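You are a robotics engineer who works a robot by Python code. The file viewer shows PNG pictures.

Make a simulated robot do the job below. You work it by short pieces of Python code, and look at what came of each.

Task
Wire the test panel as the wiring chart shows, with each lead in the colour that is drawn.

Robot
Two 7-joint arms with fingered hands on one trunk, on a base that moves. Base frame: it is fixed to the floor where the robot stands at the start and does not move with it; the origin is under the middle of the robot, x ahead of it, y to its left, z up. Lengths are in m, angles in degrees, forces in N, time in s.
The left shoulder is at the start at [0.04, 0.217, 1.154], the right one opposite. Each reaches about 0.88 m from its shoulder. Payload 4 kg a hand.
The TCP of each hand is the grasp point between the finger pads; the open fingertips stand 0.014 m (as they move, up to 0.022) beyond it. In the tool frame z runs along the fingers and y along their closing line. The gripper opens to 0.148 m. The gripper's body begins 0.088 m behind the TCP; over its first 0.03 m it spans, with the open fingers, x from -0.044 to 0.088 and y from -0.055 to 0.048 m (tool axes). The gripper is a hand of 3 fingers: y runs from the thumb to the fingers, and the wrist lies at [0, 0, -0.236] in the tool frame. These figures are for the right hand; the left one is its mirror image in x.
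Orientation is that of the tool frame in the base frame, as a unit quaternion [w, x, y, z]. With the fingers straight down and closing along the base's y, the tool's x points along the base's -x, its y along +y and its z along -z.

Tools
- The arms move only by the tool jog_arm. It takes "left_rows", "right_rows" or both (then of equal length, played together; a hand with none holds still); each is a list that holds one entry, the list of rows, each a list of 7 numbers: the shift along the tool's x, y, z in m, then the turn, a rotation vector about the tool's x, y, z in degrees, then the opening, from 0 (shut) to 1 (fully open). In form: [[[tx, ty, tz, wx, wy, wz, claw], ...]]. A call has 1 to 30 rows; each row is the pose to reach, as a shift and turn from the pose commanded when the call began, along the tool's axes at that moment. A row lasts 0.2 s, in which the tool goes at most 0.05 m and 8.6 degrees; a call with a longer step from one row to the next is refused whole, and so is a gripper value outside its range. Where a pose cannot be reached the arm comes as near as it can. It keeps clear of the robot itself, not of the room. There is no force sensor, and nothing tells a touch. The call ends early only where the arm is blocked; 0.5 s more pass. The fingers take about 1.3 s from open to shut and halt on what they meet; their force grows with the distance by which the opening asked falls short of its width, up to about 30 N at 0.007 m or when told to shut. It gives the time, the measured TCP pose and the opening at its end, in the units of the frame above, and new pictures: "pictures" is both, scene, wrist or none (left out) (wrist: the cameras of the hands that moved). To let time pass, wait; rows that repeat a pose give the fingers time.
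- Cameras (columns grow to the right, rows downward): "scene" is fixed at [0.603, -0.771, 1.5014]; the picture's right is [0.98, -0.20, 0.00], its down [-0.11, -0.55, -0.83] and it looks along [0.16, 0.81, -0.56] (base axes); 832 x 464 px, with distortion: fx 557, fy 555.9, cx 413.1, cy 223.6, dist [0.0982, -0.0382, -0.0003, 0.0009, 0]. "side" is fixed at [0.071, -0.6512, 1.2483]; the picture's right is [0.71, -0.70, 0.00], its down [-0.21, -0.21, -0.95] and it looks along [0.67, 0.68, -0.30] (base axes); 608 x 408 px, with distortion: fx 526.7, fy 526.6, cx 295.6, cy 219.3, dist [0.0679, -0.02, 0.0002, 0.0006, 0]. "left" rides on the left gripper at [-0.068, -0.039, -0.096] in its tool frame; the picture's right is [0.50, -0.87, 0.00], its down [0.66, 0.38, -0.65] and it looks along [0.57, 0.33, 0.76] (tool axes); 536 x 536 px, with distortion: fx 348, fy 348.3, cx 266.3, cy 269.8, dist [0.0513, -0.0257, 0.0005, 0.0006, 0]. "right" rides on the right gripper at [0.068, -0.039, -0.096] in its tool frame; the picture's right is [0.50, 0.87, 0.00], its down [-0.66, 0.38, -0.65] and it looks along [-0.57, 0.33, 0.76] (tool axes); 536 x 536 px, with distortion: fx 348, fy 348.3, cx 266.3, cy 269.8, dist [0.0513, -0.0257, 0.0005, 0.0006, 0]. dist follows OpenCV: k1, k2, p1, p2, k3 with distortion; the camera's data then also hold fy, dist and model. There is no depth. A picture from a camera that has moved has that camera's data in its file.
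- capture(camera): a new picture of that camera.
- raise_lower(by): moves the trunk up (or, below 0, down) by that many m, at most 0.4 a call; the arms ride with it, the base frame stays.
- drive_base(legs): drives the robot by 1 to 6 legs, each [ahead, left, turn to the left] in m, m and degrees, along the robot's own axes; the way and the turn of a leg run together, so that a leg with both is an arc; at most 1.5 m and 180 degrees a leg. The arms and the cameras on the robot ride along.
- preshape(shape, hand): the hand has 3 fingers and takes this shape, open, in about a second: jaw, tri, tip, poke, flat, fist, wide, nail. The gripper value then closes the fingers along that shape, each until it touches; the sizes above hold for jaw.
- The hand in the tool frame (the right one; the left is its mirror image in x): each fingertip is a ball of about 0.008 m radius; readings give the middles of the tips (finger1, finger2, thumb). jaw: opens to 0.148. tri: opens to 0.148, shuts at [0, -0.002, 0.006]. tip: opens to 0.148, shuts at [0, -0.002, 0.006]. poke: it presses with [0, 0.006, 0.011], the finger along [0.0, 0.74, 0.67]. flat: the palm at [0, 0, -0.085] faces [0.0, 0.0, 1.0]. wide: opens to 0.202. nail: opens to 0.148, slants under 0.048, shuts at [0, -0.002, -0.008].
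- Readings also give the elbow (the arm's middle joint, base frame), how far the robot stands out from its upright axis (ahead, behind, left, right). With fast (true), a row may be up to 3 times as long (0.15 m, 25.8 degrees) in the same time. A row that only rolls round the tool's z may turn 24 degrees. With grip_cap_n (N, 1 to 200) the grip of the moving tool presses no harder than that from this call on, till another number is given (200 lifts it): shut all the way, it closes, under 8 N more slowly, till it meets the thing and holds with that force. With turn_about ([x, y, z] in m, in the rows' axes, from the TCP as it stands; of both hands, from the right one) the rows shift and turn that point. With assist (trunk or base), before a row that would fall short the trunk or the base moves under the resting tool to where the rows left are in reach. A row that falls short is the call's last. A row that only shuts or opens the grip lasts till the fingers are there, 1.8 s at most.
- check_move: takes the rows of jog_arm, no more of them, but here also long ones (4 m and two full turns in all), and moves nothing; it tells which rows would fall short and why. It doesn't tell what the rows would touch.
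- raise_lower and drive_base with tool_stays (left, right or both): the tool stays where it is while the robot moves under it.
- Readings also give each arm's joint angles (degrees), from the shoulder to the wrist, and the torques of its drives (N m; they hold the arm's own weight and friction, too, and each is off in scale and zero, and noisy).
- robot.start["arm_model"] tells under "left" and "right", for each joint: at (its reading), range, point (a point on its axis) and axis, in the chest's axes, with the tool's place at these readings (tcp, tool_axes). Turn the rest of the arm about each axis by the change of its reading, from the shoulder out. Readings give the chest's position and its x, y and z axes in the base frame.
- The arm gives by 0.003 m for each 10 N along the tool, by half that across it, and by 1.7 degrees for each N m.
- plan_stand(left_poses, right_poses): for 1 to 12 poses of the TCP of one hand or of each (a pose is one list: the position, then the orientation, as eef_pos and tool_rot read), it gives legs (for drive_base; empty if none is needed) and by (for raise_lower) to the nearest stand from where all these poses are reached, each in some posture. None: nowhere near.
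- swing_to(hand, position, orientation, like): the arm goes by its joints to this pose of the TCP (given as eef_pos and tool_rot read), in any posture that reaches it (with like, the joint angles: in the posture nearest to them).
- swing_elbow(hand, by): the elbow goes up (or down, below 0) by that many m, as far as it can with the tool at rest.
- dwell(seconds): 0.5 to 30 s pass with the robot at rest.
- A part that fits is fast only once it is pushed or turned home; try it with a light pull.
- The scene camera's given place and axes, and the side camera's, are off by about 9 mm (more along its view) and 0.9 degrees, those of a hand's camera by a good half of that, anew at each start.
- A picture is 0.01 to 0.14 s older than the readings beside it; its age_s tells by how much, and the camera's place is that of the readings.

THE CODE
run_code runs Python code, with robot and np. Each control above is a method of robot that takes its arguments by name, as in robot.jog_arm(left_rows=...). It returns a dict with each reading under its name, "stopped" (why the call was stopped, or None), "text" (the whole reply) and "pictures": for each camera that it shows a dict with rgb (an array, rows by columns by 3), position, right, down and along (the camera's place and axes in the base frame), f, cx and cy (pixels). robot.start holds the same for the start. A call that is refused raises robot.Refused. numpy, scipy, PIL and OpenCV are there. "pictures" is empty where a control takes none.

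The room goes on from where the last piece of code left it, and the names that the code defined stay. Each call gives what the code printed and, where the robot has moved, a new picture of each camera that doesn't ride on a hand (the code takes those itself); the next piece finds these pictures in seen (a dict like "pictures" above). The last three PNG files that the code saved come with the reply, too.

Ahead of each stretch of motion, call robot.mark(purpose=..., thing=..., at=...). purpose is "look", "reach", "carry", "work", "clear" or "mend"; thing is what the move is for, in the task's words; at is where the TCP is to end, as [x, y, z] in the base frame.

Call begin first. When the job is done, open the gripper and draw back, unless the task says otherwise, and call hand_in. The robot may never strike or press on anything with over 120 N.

Request:
begin()

```text
The code runs in /workdir/runs/start0.
t: 0.0
left_eef_pos: [0.3922, 0.4486, 1.0434]
left_tool_rot: [-0.001, 0.0, 1.0, 0.0]
left_finger_gap: 0.1476
left_shape: jaw
left_fingertips: [[-0.0709, 0.041, 0.0057], [0.0712, 0.0411, 0.006], [0.0009, -0.0819, 0.0065]]
left_joint angles: [-14.7, 130.9, 1.8, 107.2, -76.0, 77.6, -96.5]
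left_joint torques: [6.23, 12.69, 6.08, -2.86, 0.01, -0.1, 0.11]
left_elbow: [0.1326, 0.4891, 1.379]
right_eef_pos: [0.3818, -0.0217, 1.1204]
right_tool_rot: [-0.001, 0.0, 1.0, 0.0]
right_finger_gap: 0.148
right_shape: jaw
right_fingertips: [[0.0705, 0.0408, 0.0054], [-0.0709, 0.0418, 0.0065], [0.0004, -0.0822, 0.0065]]
right_joint angles: [109.4, 16.4, -74.9, 106.4, -112.9, 130.1, 138.3]
right_joint torques: [17.01, -0.03, 7.14, -3.25, -0.04, -0.09, 0.05]
right_elbow: [0.3753, -0.293, 1.2789]
trunk travel left (down, up): [-0.325, 0.181]
robot x, y, heading: [0.0007, 0.0002, 0.1]
stands out: [0.487, 0.276, 0.57, 0.352]
chest position: [0.0049, 0.0021, 1.1534]
chest axes: [[1.0, 0.0, -0.0038], [0.0, 1.0, -0.0016], [0.0038, 0.0016, 1.0]]
at 0 s; pictures: scene, side
```

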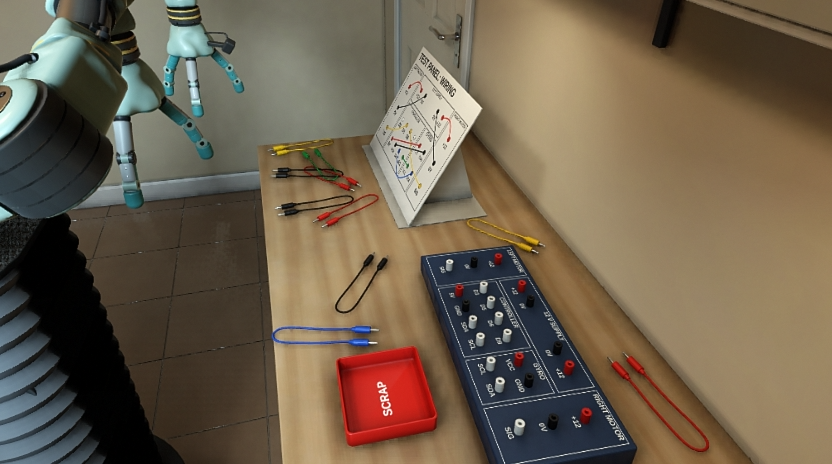

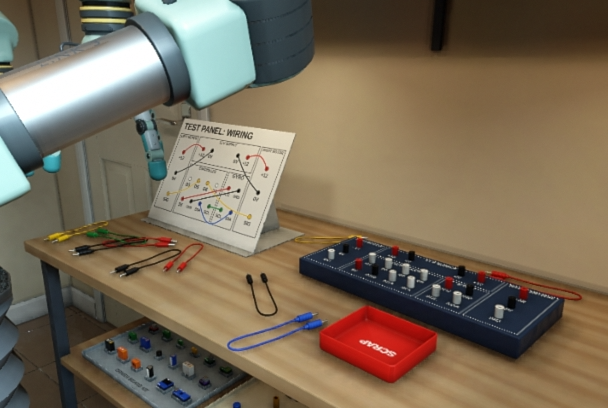

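```python
import numpy as np, cv2, json
from PIL import Image
print(robot.start.keys())
print(robot.start['arm_model'])
print(robot.start['text'])
P={}
for c in ['scene','side','left','right']:
    r=robot.capture(camera=c)
    p=r['pictures'][c]; P[c]=p
    print(c,{k:v for k,v in p.items() if k!='rgb'})
    Image.fromarray(p['rgb']).save(f'{c}0.png')
def up(img,box,s,name):
    x0,y0,x1,y1=box
    im=Image.fromarray(img).crop(box).resize((int((x1-x0)*s),int((y1-y0)*s)),Image.LANCZOS); im.save(name)
up(P['side']['rgb'],(135,105,315,265),6,'a.png')
```

```text
dict_keys(['stopped', 'text', 't', 'left_eef_pos', 'left_tool_rot', 'left_finger_gap', 'left_shape', 'left_fingertips', 'left_joint angles', 'left_joint torques', 'left_elbow', 'right_eef_pos', 'right_tool_rot', 'right_finger_gap', 'right_shape', 'right_fingertips', 'right_joint angles', 'right_joint torques', 'right_elbow', 'trunk travel left (down, up)', 'robot x, y, heading', 'stands out', 'chest position', 'chest axes', 'pictures', 'arm_model'])
{'left': {'at': [-14.72, 130.89, 1.78, 107.21, -76.01, 77.65, -96.46], 'range': [[-66.0, 170.0], [-23.0, 147.0], [-147.0, 147.0], [2.0, 144.0], [-164.0, 164.0], [-164.0, 164.0], [-172.0, 172.0]], 'point': [[0.0356, 0.1446, 0.0012], [0.0356, 0.2147, 0.0013], [0.0536, 0.2975, 0.0709], [0.1247, 0.4899, 0.2263], [0.2165, 0.4898, 0.2065], [0.383, 0.4441, 0.13], [0.3833, 0.4442, 0.075]], 'axis': [[0.0, -1.0, -0.0016], [0.9681, 0.0004, -0.2504], [-0.1639, -0.755, -0.6349], [-0.1592, 0.6554, -0.7383], [-0.8815, 0.2424, 0.4053], [-0.1006, 0.8595, 0.5012], [-0.0066, -0.002, 1.0]], 'slides': [False, False, False, False, False, False, False], 'tcp': [0.3845, 0.4445, -0.1057], 'tool_axes': [[-1.0, 0.0, -0.0066], [0.0, 1.0, 0.002], [0.0066, 0.002, -1.0]]}, 'right': {'at': [109.4, 16.41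, -74.87, 106.41, -112.86, 130.08, 138.33], 'range': [[-66.0, 170.0], [-23.0, 147.0], [-147.0, 147.0], [2.0, 144.0], [-164.0, 164.0], [-164.0, 164.0], [-172.0, 172.0]], 'point': [[0.0356, -0.1482, 0.0007], [0.0356, -0.2184, 0.0006], [0.1346, -0.2494, 0.0359], [0.3707, -0.2939, 0.1283], [0.39, -0.2082, 0.1612], [0.3724, -0.0254, 0.2055], [0.3728, -0.0253, 0.1505]], 'axis': [[0.0, -1.0, -0.0016], [0.3357, 0.0015, -0.942], [0.9036, -0.2831, 0.3216], [-0.3936, -0.2518, 0.8841], [-0.0929, 0.9677, 0.2343], [-0.6438, 0.5768, -0.5029], [0.0062, 0.0023, -1.0]], 'slides': [False, False, False, False, False, False, False], 'tcp': [0.3739, -0.0249, -0.0302], 'tool_axes': [[-1.0, 0.0, -0.0062], [0.0, 1.0, 0.0023], [0.0062, 0.0023, -1.0]]}}
t: 0.0
left_eef_pos: [0.3922, 0.4486, 1.0434]
left_tool_rot: [-0.001, 0.0, 1.0, 0.0]
left_finger_gap: 0.1476
left_shape: jaw
left_fingertips: [[-0.0709, 0.041, 0.0057], [0.0712, 0.0411, 0.006], [0.0009, -0.0819, 0.0065]]
left_joint angles: [-14.7, 130.9, 1.8, 107.2, -76.0, 77.6, -96.5]
left_joint torques: [6.23, 12.69, 6.08, -2.86, 0.01, -0.1, 0.11]
left_elbow: [0.1326, 0.4891, 1.379]
right_eef_pos: [0.3818, -0.0217, 1.1204]
right_tool_rot: [-0.001, 0.0, 1.0, 0.0]
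right_finger_gap: 0.148
right_shape: jaw
right_fingertips: [[0.0705, 0.0408, 0.0054], [-0.0709, 0.0418, 0.0065], [0.0004, -0.0822, 0.0065]]
right_joint angles: [109.4, 16.4, -74.9, 106.4, -112.9, 130.1, 138.3]
right_joint torques: [17.01, -0.03, 7.14, -3.25, -0.04, -0.09, 0.05]
right_elbow: [0.3753, -0.293, 1.2789]
trunk travel left (down, up): [-0.325, 0.181]
robot x, y, heading: [0.0007, 0.0002, 0.1]
stands out: [0.487, 0.276, 0.57, 0.352]
chest position: [0.0049, 0.0021, 1.1534]
chest axes: [[1.0, 0.0, -0.0038], [0.0, 1.0, -0.0016], [0.0038, 0.0016, 1.0]]
scene {'position': array([ 0.603 , -0.771 ,  1.5014]), 'right': array([ 0.9801, -0.1983,  0.    ]), 'down': array([-0.1114, -0.5505, -0.8274]), 'along': array([ 0.1641,  0.8109, -0.5616]), 'f': 557.0, 'cx': 413.1, 'cy': 223.6, 'fy': 555.9, 'dist': array([ 0.0982, -0.0382, -0.0003,  0.0009,  0.    ]), 'model': 'radial', 'age_s': 0.089}
side {'position': array([ 0.071 , -0.6512,  1.2483]), 'right': array([ 0.7134, -0.7008,  0.    ]), 'down': array([-0.2104, -0.2142, -0.9538]), 'along': array([ 0.6684,  0.6805, -0.3003]), 'f': 526.7, 'cx': 295.6, 'cy': 219.3, 'fy': 526.6, 'dist': array([ 0.0679, -0.02  ,  0.0002,  0.0006,  0.    ]), 'model': 'radial', 'age_s': 0.086}
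left {'position': array([0.4611, 0.4108, 1.1382]), 'right': array([-0.5006, -0.8656,  0.0018]), 'down': array([-0.6536,  0.3793,  0.655 ]), 'along': array([-0.5676,  0.3267, -0.7556]), 'f': 348.0, 'cx': 266.3, 'cy': 269.8, 'fy': 348.3, 'dist': array([ 0.0513, -0.0257,  0.0005,  0.0006,  0.    ]), 'model': 'radial', 'age_s': 0.115}
right {'position': array([ 0.3138, -0.0597,  1.2149]), 'right': array([-5.004e-01,  8.658e-01, -4.000e-04]), 'down': array([0.6556, 0.3793, 0.6529]), 'along': array([ 0.5655,  0.3264, -0.7574]), 'f': 348.0, 'cx': 266.3, 'cy': 269.8, 'fy': 348.3, 'dist': array([ 0.0513, -0.0257,  0.0005,  0.0006,  0.    ]), 'model': 'radial', 'age_s': 0.092}
at 0 s; pictures: left0.png, right0.png, a.png
```

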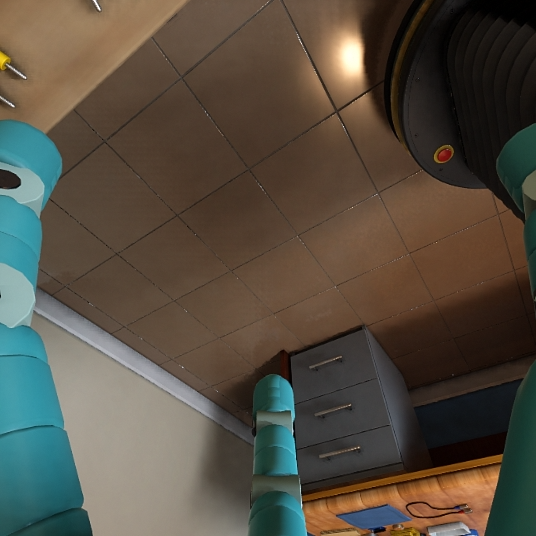

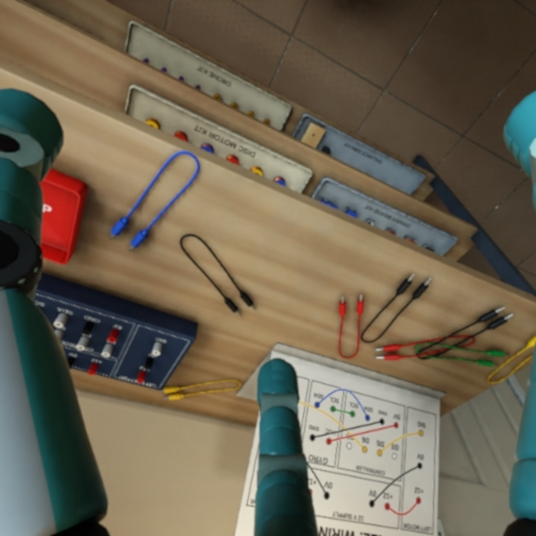

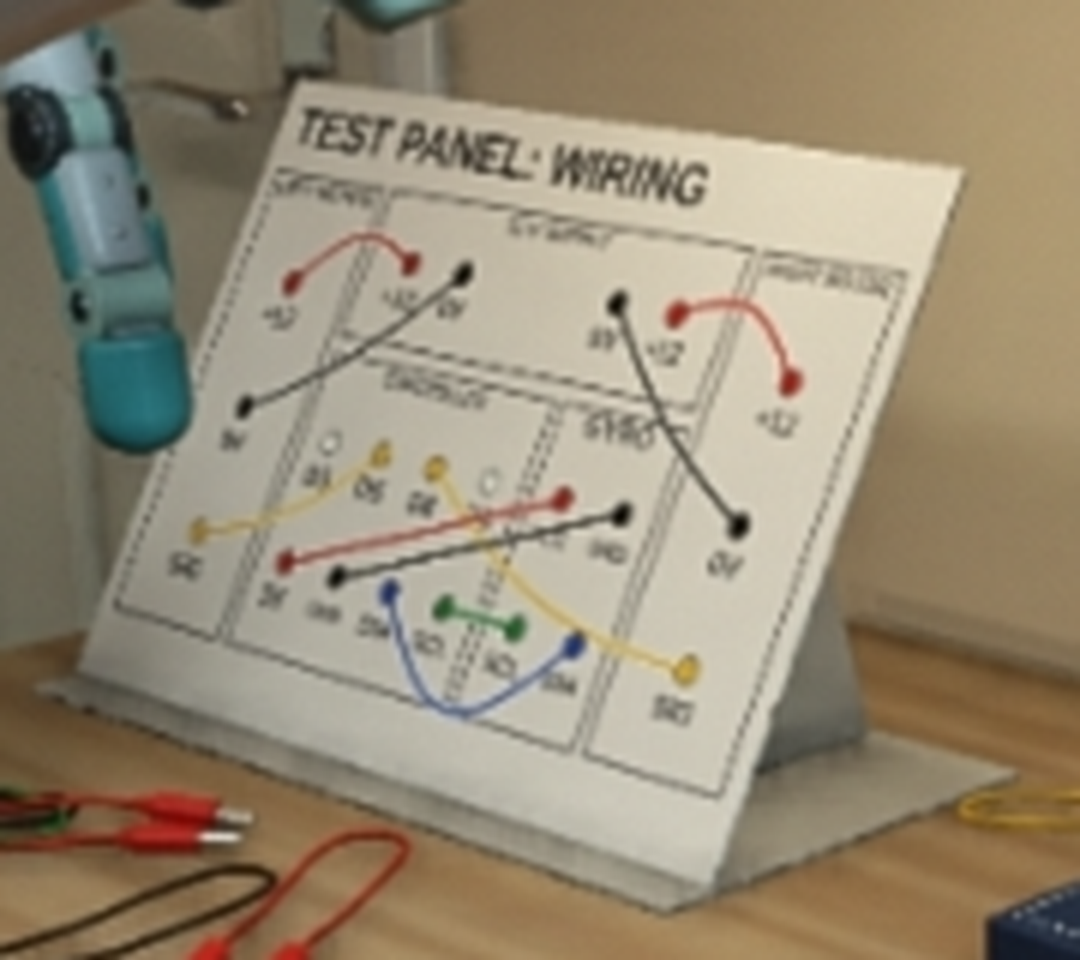

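```python
def avg(c,n=6):
    ims=[]
    for i in range(n):
        p=robot.capture(camera=c)['pictures'][c]; ims.append(p['rgb'].astype(float))
    p=dict(p); p['rgb']=np.clip(np.mean(ims,0)+.5,0,255).astype(np.uint8); return p
for c in ['scene','side','right']: P[c]=avg(c)
P0=dict(P)
up(P['scene']['rgb'],(410,230,720,464),4.5,'a.png')
up(P['scene']['rgb'],(250,120,420,240),7,'b.png')
up(P['right']['rgb'],(300,250,536,536),4,'c.png')
```

```text
at 0 s; pictures: a.png, b.png, c.png
```

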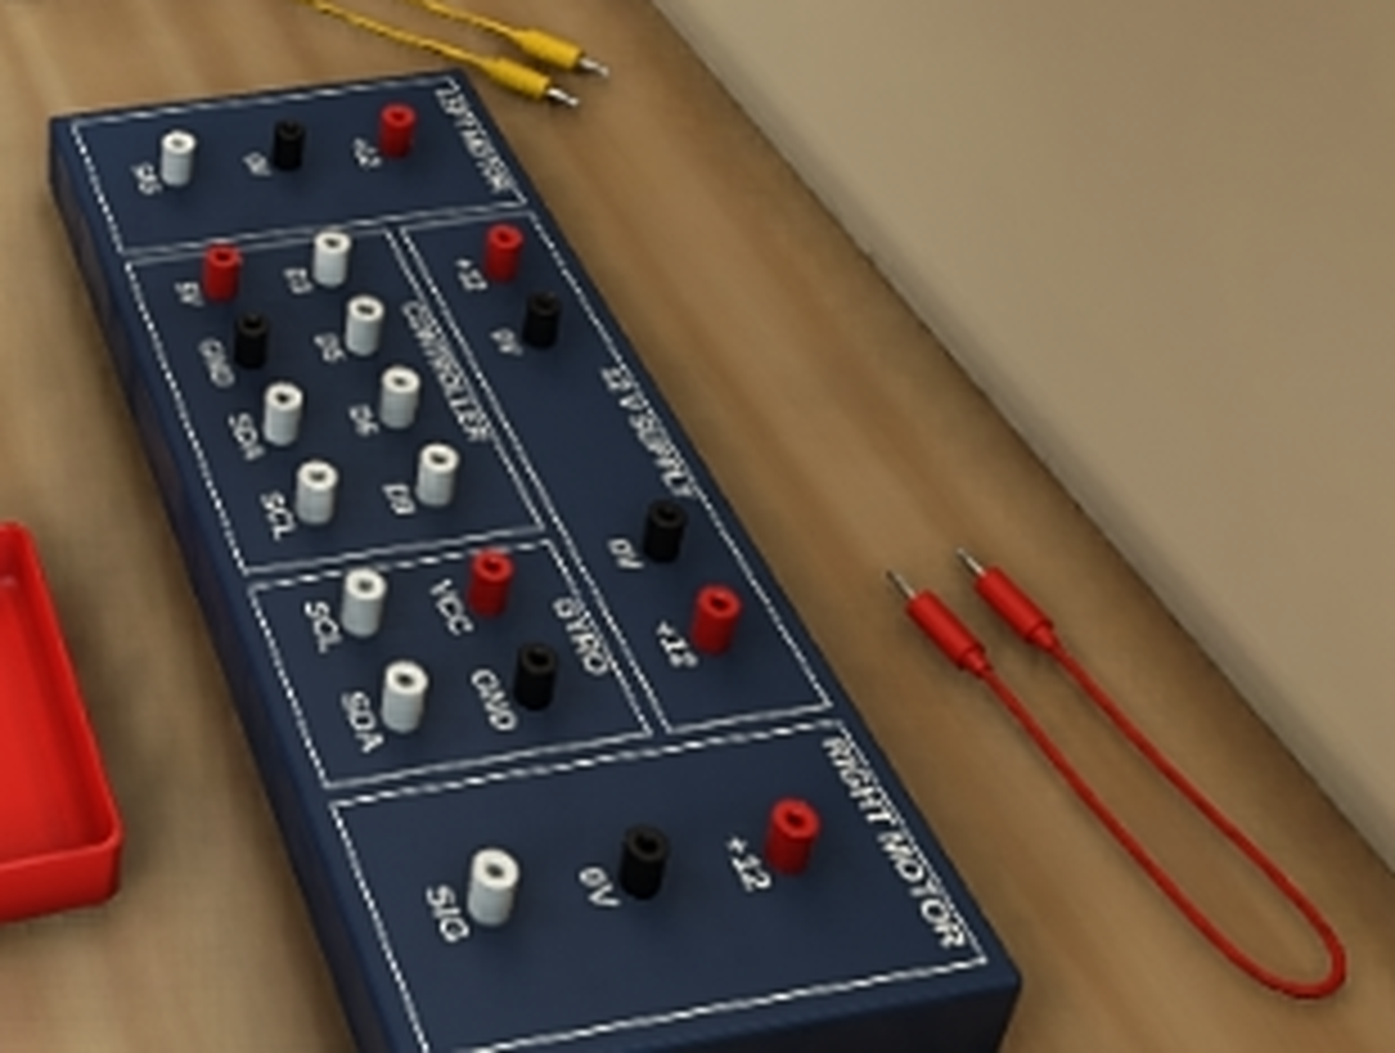

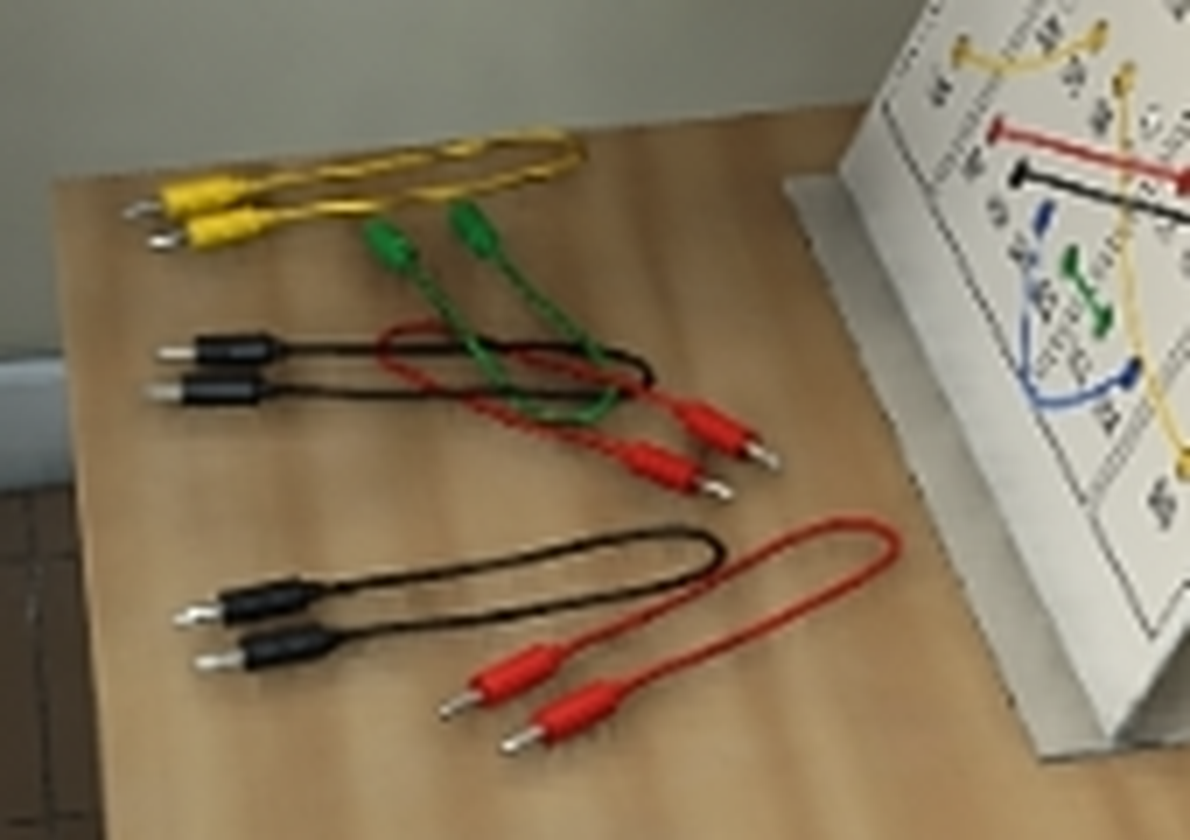

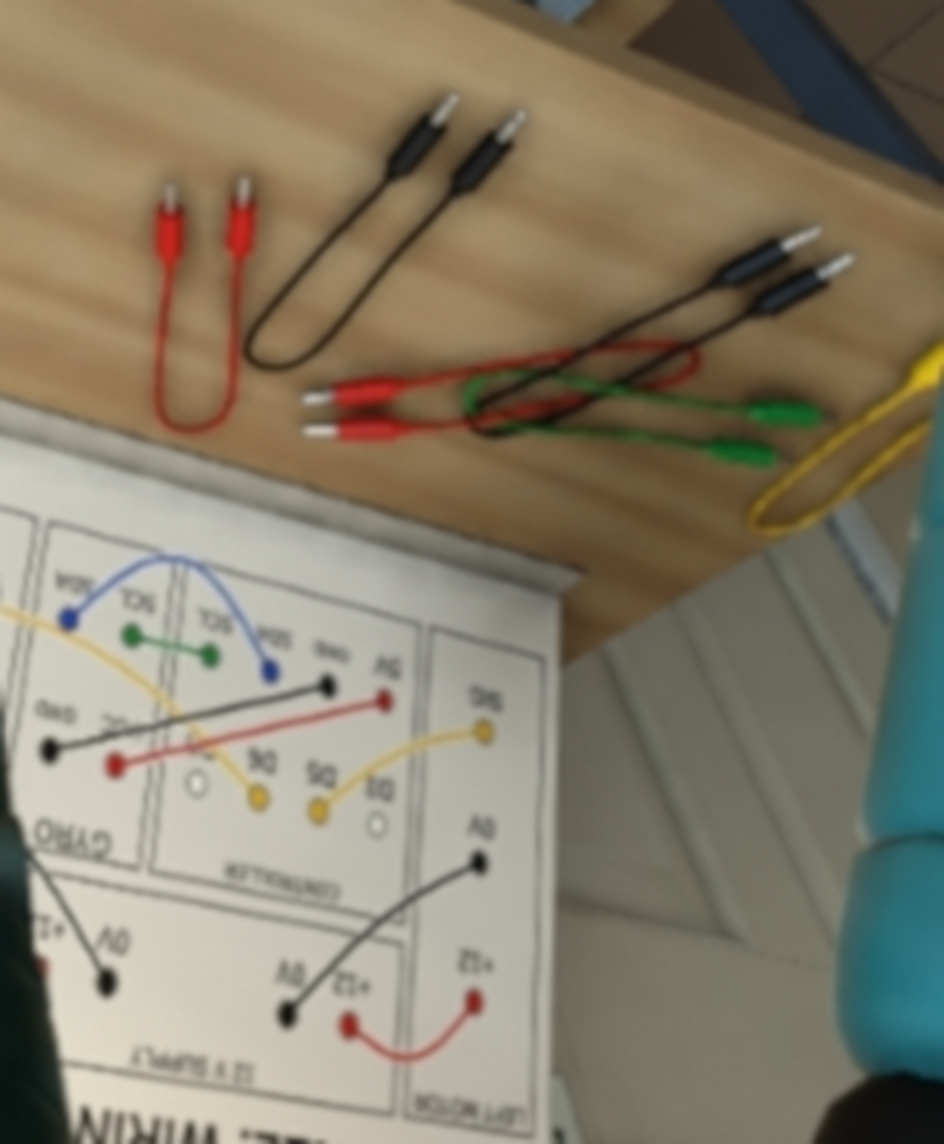

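```python
import time
up(P['side']['rgb'],(290,225,590,365),5,'a.png')
up(P['side']['rgb'],(20,205,340,365),4.5,'b.png')
up(P['right']['rgb'],(20,130,280,420),4,'c.png')
```

```text
at 0 s; pictures: a.png, b.png, c.png
```

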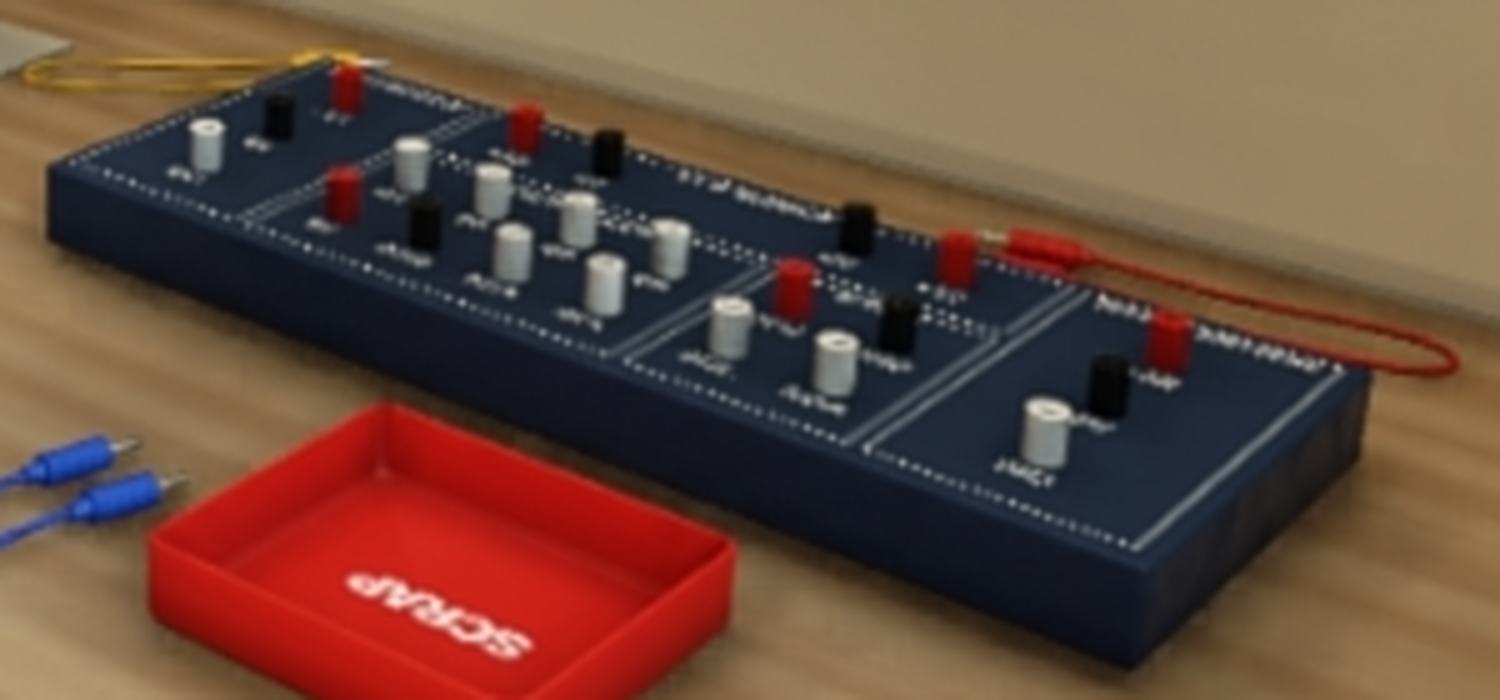

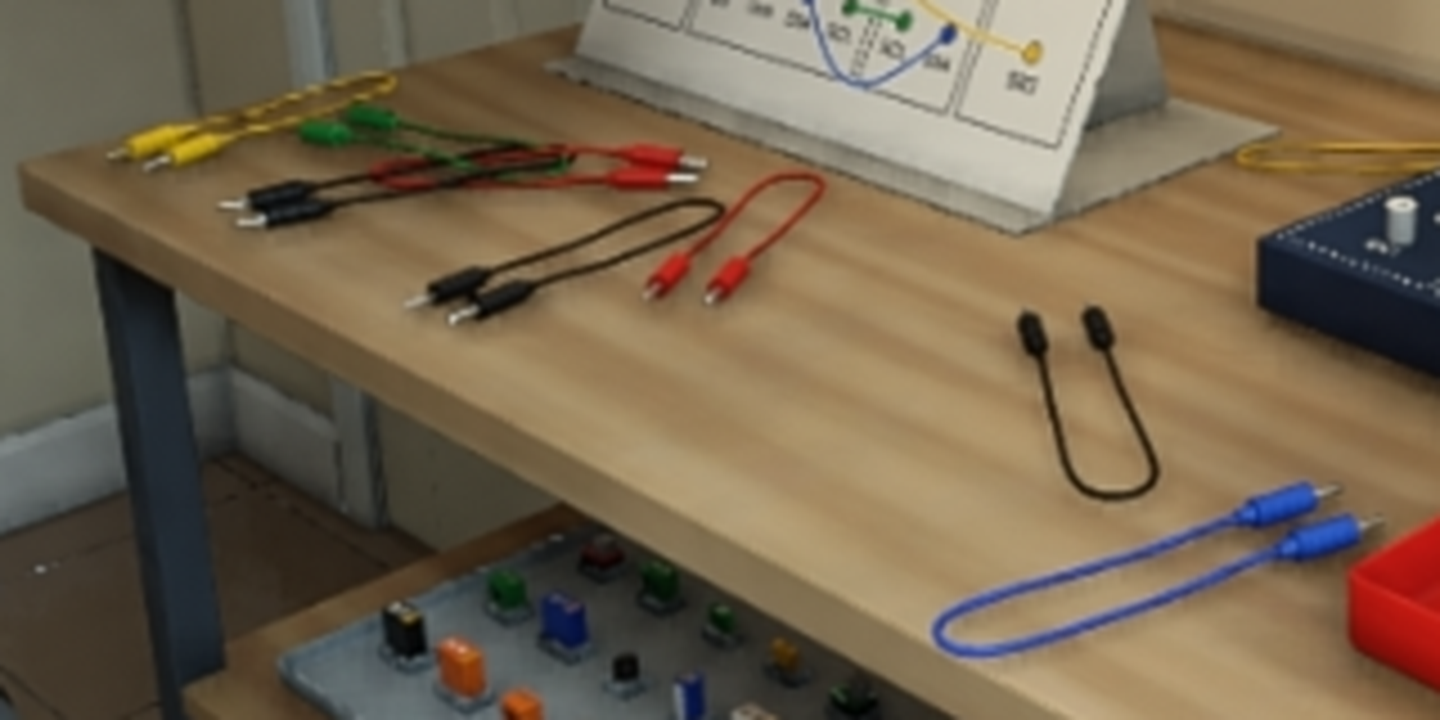

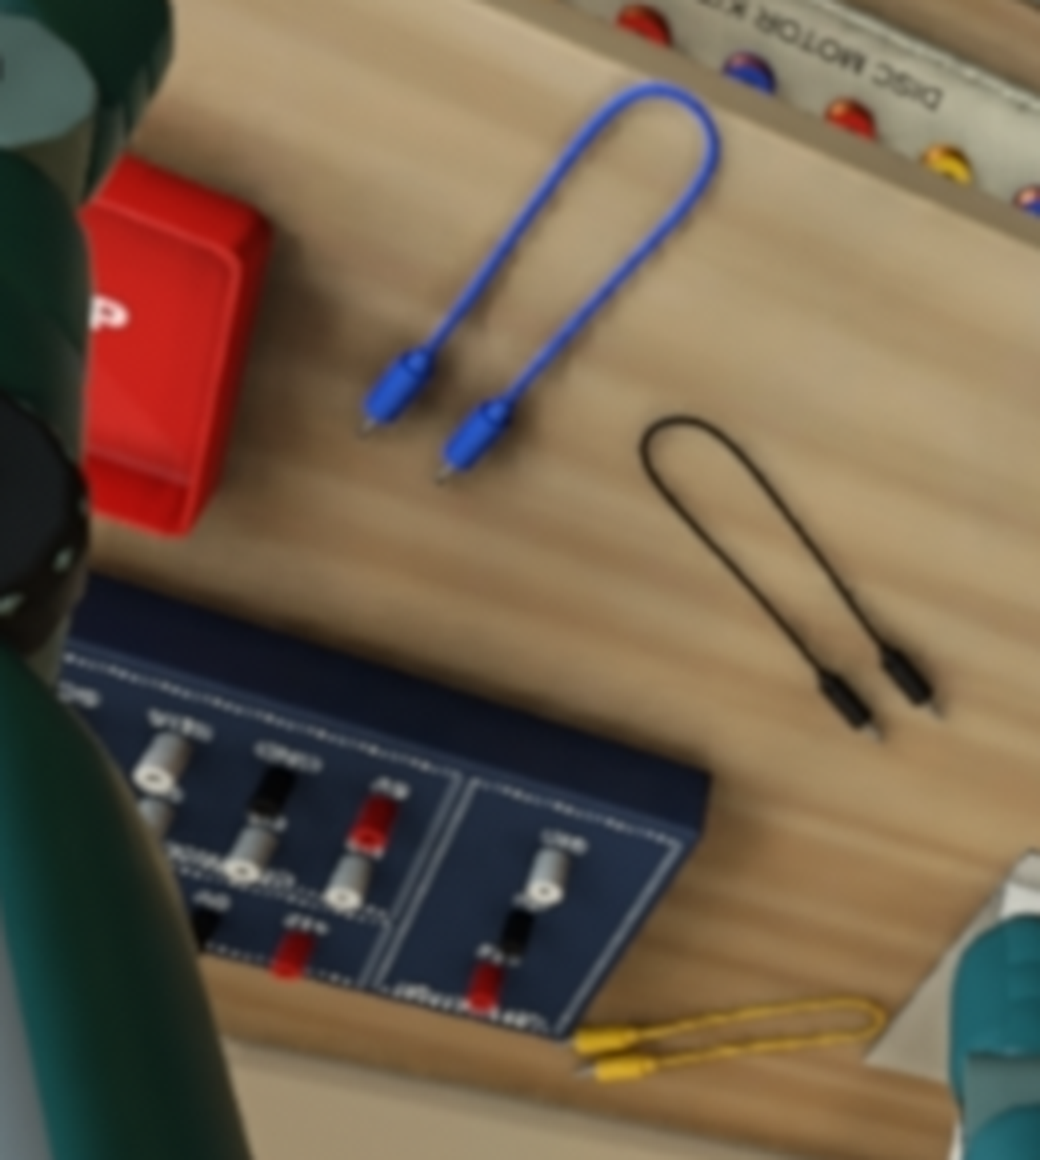

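```python
from scipy.spatial.transform import Rotation as Rot
from scipy.optimize import least_squares
np.set_printoptions(precision=4,suppress=True,linewidth=160)
def q2R(q): return Rot.from_quat([q[1],q[2],q[3],q[0]]).as_matrix()
def R2q(R):
    x,y,z,w=Rot.from_matrix(R).as_quat(); return [w,x,y,z]
def unit(v): v=np.array(v,float); return v/np.linalg.norm(v)
def ortho(M):
    u,s,vt=np.linalg.svd(M); return u@vt
class Cam:
    def __init__(s,p,corr=None):
        s.R0=ortho(np.array([p['right'],p['down'],p['along']]).T); s.p0=np.array(p['position'],float)
        s.fx,s.fy,s.cx,s.cy=p['f'],p['fy'],p['cx'],p['cy']; s.d=np.array(p['dist']); s.rgb=p.get('rgb')
        s.set(np.zeros(6) if corr is None else corr)
    def set(s,c):
        s.p=s.p0+s.R0@c[:3]; s.R=s.R0@Rot.from_rotvec(c[3:6]).as_matrix(); return s
    def proj(s,X):
        Y=(np.asarray(X,float)-s.p)@s.R; x=Y[...,0]/Y[...,2]; y=Y[...,1]/Y[...,2]
        k1,k2,p1,p2,k3=s.d; r2=x*x+y*y; f=1+k1*r2+k2*r2*r2
        return np.stack([s.fx*(x*f+2*p1*x*y+p2*(r2+2*x*x))+s.cx, s.fy*(y*f+p1*(r2+2*y*y)+2*p2*x*y)+s.cy],-1)
    def ray(s,uv):
        uv=np.asarray(uv,float); xd=(uv[...,0]-s.cx)/s.fx; yd=(uv[...,1]-s.cy)/s.fy; x,y=xd.copy(),yd.copy()
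        k1,k2,p1,p2,k3=s.d
        for i in range(12):
            r2=x*x+y*y; f=1+k1*r2+k2*r2*r2
            x,y=(xd-2*p1*x*y-p2*(r2+2*x*x))/f,(yd-p1*(r2+2*y*y)-2*p2*x*y)/f
        d=np.stack([x,y,np.ones_like(x)],-1)@s.R.T; return d/np.linalg.norm(d,axis=-1,keepdims=True)
    def onz(s,uv,z):
        d=s.ray(uv); return s.p+d*((z-s.p[2])/d[...,2])[...,None]
def tri(obs):
    A=np.zeros((3,3));b=np.zeros(3)
    for c,uv in obs:
        d=c.ray(uv); M=np.eye(3)-np.outer(d,d); A+=M; b+=M@c.p
    return np.linalg.solve(A,b)
def px(o,s,d): return {k:np.array(o)+np.array(v)/s-0.5 for k,v in d.items()}
O={'scene':{},'side':{},'right':{}}
O['scene'].update(px((410,230),4.5,dict(LSIG=(178,143),L0V=(289,130),L12=(397,116),V5=(221,256),GND=(251,323),SDA=(283,397),SCL=(317,476),D3=(332,243),D5=(365,309),D6=(400,380),D9=(438,459),SL12=(504,238),SL0V=(542,304),SR0V=(666,515),SR12=(718,603),GSCL=(364,586),GSDA=(405,678),VCC=(492,566),GGND=(537,660),RSIG=(494,870),R0V=(646,844),R12=(796,819))))
SK=list(O['scene'].keys())
O['side'].update(px((290,225),5,dict(LSIG=(207,127),L0V=(279,99),L12=(348,72),V5=(343,175),GND=(425,203),SDA=(513,233),SCL=(606,263),D3=(412,146),D5=(492,172),D6=(579,200),D9=(671,228),SL12=(526,110),SL0V=(608,136),SR0V=(859,210),SR12=(959,240),GSCL=(732,306),GSDA=(837,341),VCC=(796,269),GGND=(902,303),RSIG=(1047,409),R0V=(1110,364),R12=(1171,321))))
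O['right'].update(px((20,130),4,dict(LSIG=(545,890),L12=(482,998),V5=(369,836),SDA=(153,777),D3=(343,896),D5=(242,870),SL12=(287,967))))
O['scene'].update(px((250,120),7,dict(Y1a=(200,196),Y1b=(222,229),Ga=(388,245),Gb=(474,228),K1a=(232,351),K1b=(218,391),R1a=(718,428),R1b=(665,468),K2a=(263,600),K2b=(285,648),R2a=(515,674),R2b=(575,711))))
O['side'].update(px((20,205),4.5,dict(Y1a=(152,141),Y1b=(196,151),Ga=(323,132),Gb=(372,118),K1a=(275,196),K1b=(292,212),R1a=(655,157),R1b=(640,179),K2a=(455,286),K2b=(501,299),R2a=(670,274),R2b=(730,277),K3a=(1031,333),K3b=(1098,327),Ba=(1282,502),Bb=(1325,537))))
O['right'].update(px((300,250),4,dict(Ga=(785,413),Gb=(745,453),K1a=(785,293),K1b=(752,263),R1a=(367,430),R1b=(365,392),K2a=(481,164),K2b=(414,147),R2a=(241,226),R2b=(170,234))))
O['right'].update(px((20,130),4,dict(K3a=(908,677),K3b=(846,700),Ba=(473,440),Bb=(394,391))))
C={c:Cam(P0[c]) for c in O}
names=sorted(set(k for c in O for k in O[c]))
X={k:tri([(C[c],O[c][k]) for c in O if k in O[c]]) for k in names}
PL=[k for k in names if k not in SK]
def res(v):
    r=[]
    for i,c in enumerate(O):
        C[c].set(v[6*i:6*i+6]); s=1 if c!='right' else 0.55
        r+=list(v[6*i:6*i+3]/(0.006*s))+list(v[6*i+3:6*i+6]/(np.radians(0.55)*s))
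    zs,zp=v[18],v[19]
    for j,k in enumerate(names):
        x=np.array([v[20+2*j],v[21+2*j],zs if k in SK else zp])
        for c in O:
            if k in O[c]: r+=list((C[c].proj(x)-O[c][k])/0.4)
    return np.array(r)
v0=np.r_[np.zeros(18),0.9,0.85,np.concatenate([X[k][:2] for k in names])]
s=least_squares(res,v0); v=s.x; print(np.sqrt(np.mean(res(v)**2)),v[:18].reshape(3,6),v[18:20])
CORR={c:v[6*i:6*i+6].copy() for i,c in enumerate(O)}; CORR['left']=np.zeros(6)
X={k:np.array([v[20+2*j],v[21+2*j],v[18] if k in SK else v[19]]) for j,k in enumerate(names)}
for k in SK+PL: print(k,X[k])
up(P['scene']['rgb'],(90,0,270,220),5,'a.png')
```

```text
0.455228945581574 [[ 0.0017  0.0009  0.0038  0.0022  0.0021 -0.0154]
 [-0.0013 -0.0028 -0.0043 -0.0051  0.0007 -0.0012]
 [-0.0004 -0.0001  0.0003 -0.0073  0.0025  0.0054]] [0.8573 0.8058]
LSIG [0.838  0.0262 0.8573]
L0V [0.8857 0.0268 0.8573]
L12 [0.9331 0.0279 0.8573]
V5 [ 0.8369 -0.047   0.8573]
GND [ 0.838  -0.0867  0.8573]
SDA [ 0.8388 -0.1275  0.8573]
SCL [ 0.8395 -0.1675  0.8573]
D3 [ 0.8823 -0.0465  0.8573]
D5 [ 0.8831 -0.0863  0.8573]
D6 [ 0.8836 -0.126   0.8573]
D9 [ 0.8842 -0.1665  0.8573]
SL12 [ 0.9495 -0.055   0.8573]
SL0V [ 0.9502 -0.095   0.8573]
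SR0V [ 0.9524 -0.2055  0.8573]
SR12 [ 0.9532 -0.2453  0.8573]
GSCL [ 0.8402 -0.2188  0.8573]
GSDA [ 0.8412 -0.2581  0.8573]
VCC [ 0.8853 -0.2176  0.8573]
GGND [ 0.8856 -0.2582  0.8573]
RSIG [ 0.8442 -0.3303  0.8573]
R0V [ 0.892  -0.3293  0.8573]
R12 [ 0.9402 -0.3286  0.8573]
Ba [ 0.6641 -0.0694  0.8058]
Bb [ 0.6568 -0.0993  0.8058]
Ga [0.5883 0.6121 0.8058]
Gb [0.6205 0.6229 0.8058]
K1a [0.5293 0.5351 0.8058]
K1b [0.5241 0.5059 0.8058]
K2a [0.538  0.3602 0.8058]
K2b [0.5447 0.3298 0.8058]
K3a [0.6959 0.1233 0.8058]
K3b [0.7216 0.1069 0.8058]
R1a [0.6988 0.449  0.8058]
R1b [0.6764 0.4263 0.8058]
R2a [0.6164 0.3003 0.8058]
R2b [0.6346 0.2766 0.8058]
Y1a [0.5171 0.6666 0.8058]
Y1b [0.5267 0.6339 0.8058]
at 0 s; pictures: a.png
```

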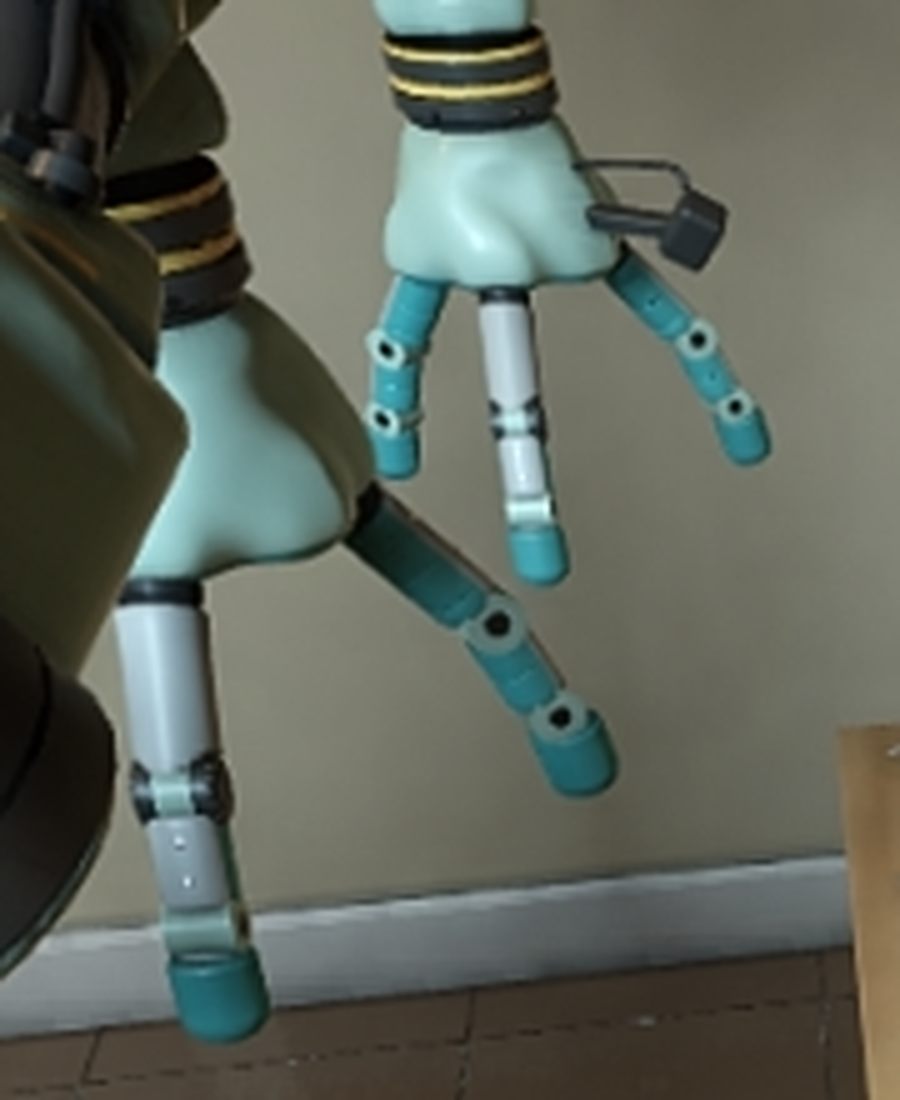

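```python
def plan_view(cam,z,x0,x1,y0,y1,mm,name=None,grid=0.05):
    # up = +x, left = +y
    xs=np.arange(x1,x0,-mm/1000); ys=np.arange(y1,y0,-mm/1000)
    G=np.stack([*np.meshgrid(xs,ys,indexing='ij'),np.full((len(xs),len(ys)),z)],-1)
    uv=cam.proj(G).astype(np.float32)
    im=cv2.remap(cam.rgb,uv[...,0],uv[...,1],cv2.INTER_CUBIC)
    if grid:
        for x in np.arange(np.ceil(x0/grid)*grid,x1,grid):
            r=int(round((x1-x)/mm*1000)); cv2.line(im,(0,r),(12,r),(255,255,255),1); cv2.putText(im,f'{x:.2f}',(14,r+4),0,0.4,(255,255,255),1)
        for y in np.arange(np.ceil(y0/grid)*grid,y1,grid):
            c=int(round((y1-y)/mm*1000)); cv2.line(im,(c,0),(c,12),(255,255,255),1); cv2.putText(im,f'{y:.2f}',(c-15,26),0,0.4,(255,255,255),1)
    if name: Image.fromarray(im).save(name)
    return im
plan_view(C['scene'],0.804,0.42,1.15,-0.45,0.75,0.8,'a.png')
plan_view(C['right'],0.804,0.45,0.8,0.2,0.72,0.4,'b.png')
up(P['scene']['rgb'],(260,240,400,360),8,'c.png')
```

```text
at 0 s; pictures: a.png, b.png, c.png
```

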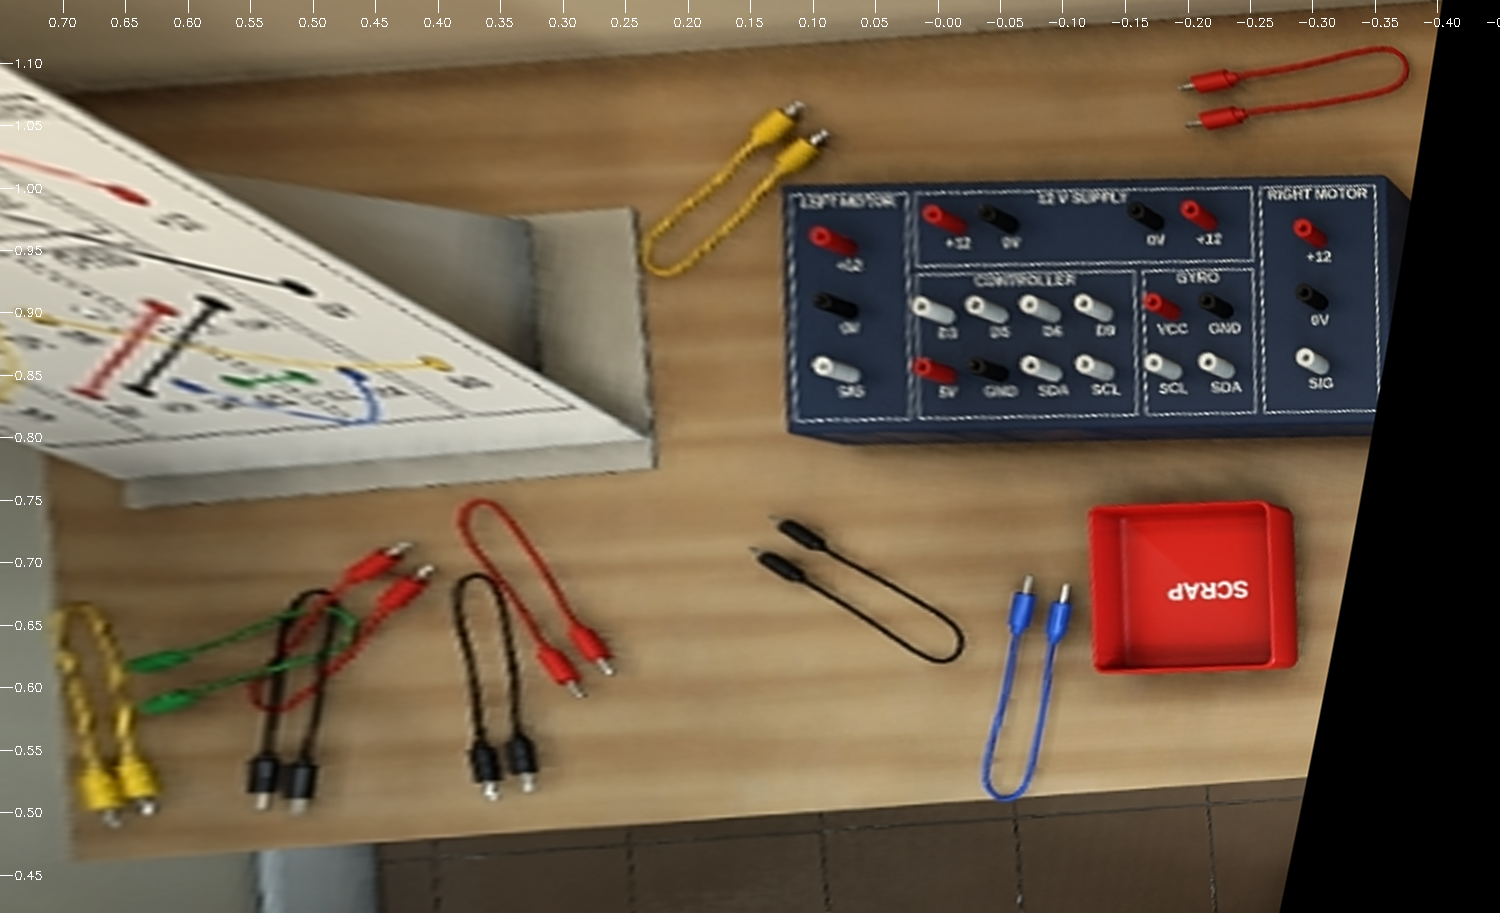

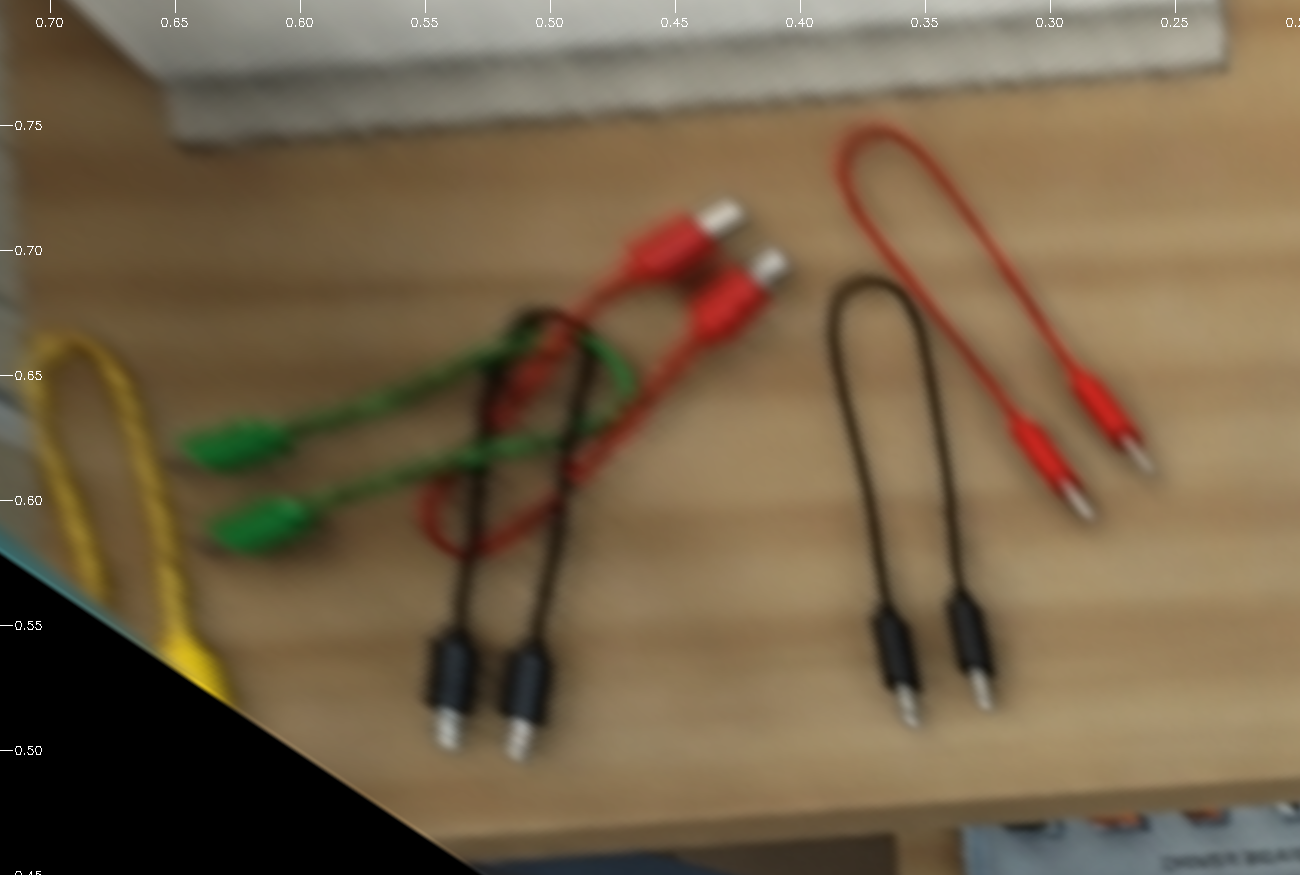

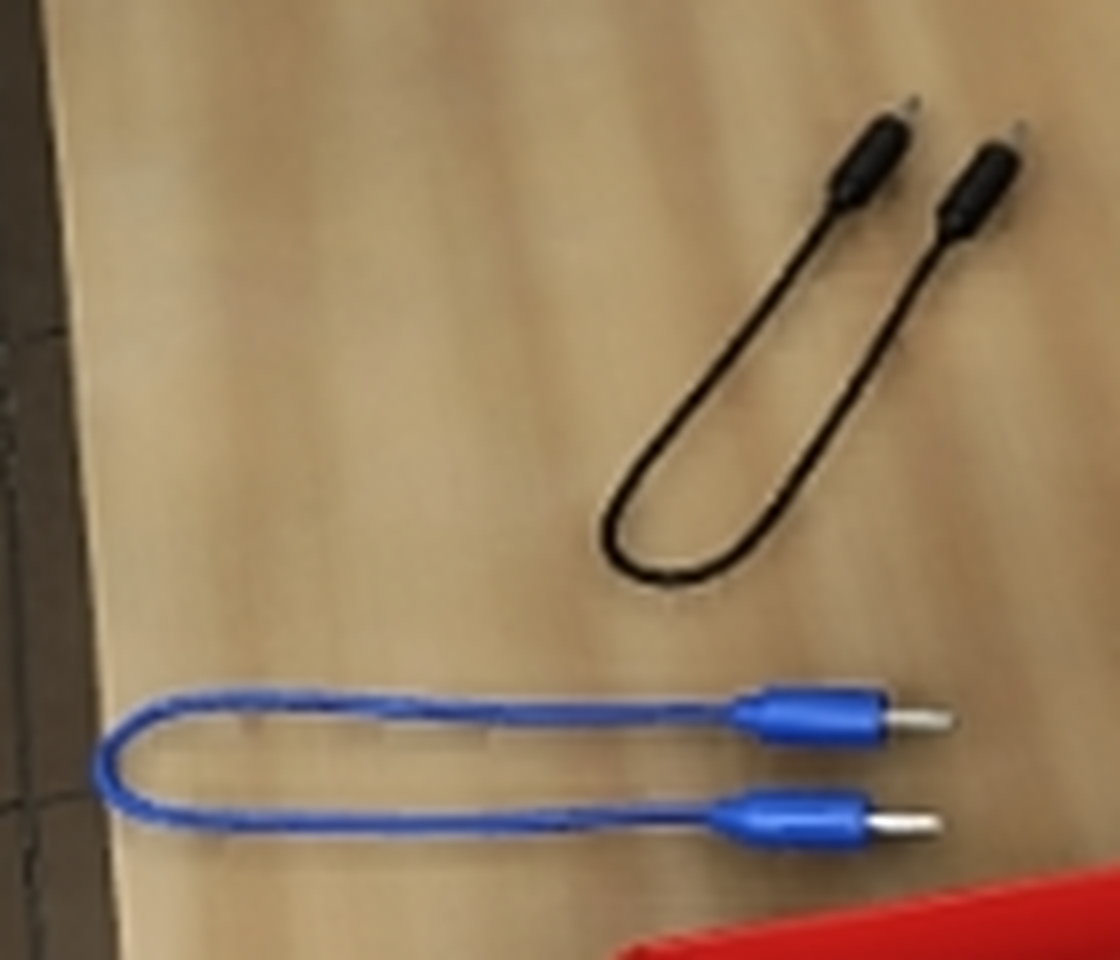

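```python
def tr(**kw):
    ob=[(C[c],np.array(uv,float)) for c,uv in kw.items()]; x=tri(ob)
    return x,[np.round(c.proj(x)-uv,1) for c,uv in ob]
print('tray corner',tr(side=(82,351),right=(458,238)))
print('shelf corner',tr(side=(61,358),right=(477,229)))
print('chart top right',tr(side=(295.5,132.5),scene=(483,108)))
print('chart top left',tr(side=(184,118),scene=(424,47)))
print('chart bot right',tr(side=(254,253),scene=(409,226)))
print('panel FL top',tr(side=(299.5,258),scene=(421,256),right=(195,337.5)))
print('panel BR top',tr(side=(564,298.5),scene=(636,447)))
print('panel BL top',tr(side=(355,237),scene=(512,245)))
print('tray top corner',tr(side=(368,305.5),scene=(414,346)))
print('table corner',tr(side=(25,241),scene=(257.5,145.5)))
up(P['right']['rgb'],(100,0,536,320),3,'a.png')
up(P['side']['rgb'],(0,200,420,408),3,'b.png')
```

```text
tray corner (array([0.5314, 0.6283, 0.4885]), [array([-1.2,  0.1]), array([-1.2,  0.5])])
shelf corner (array([0.4926, 0.6674, 0.468 ]), [array([-0.3,  0. ]), array([-0.3,  0.1])])
chart top right (array([0.9518, 0.246 , 1.0646]), [array([0.3, 0.4]), array([-0.2, -0.6])])
chart top left (array([0.9204, 0.6721, 1.0622]), [array([0.4, 0.7]), array([-0.3, -0.9])])
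chart bot right (array([0.801 , 0.2309, 0.8034]), [array([-0.1, -0.1]), array([0. , 0.1])])
panel FL top (array([0.7955, 0.0764, 0.8369]), [array([-0.3, -0. ]), array([0.2, 0.1]), array([-0.2,  0.1])])
panel BR top (array([ 0.9881, -0.3784,  0.84  ]), [array([-0.1, -0.1]), array([0.1, 0.2])])
panel BL top (array([0.9827, 0.0798, 0.8368]), [array([-0.2, -0.3]), array([0.1, 0.4])])
tray top corner (array([ 0.7373, -0.1498,  0.8315]), [array([-0.6, -0.8]), array([0.3, 1.1])])
table corner (array([0.4615, 0.7012, 0.798 ]), [array([-0.2, -0.2]), array([0.1, 0.2])])
at 0 s; pictures: a.png, b.png
```

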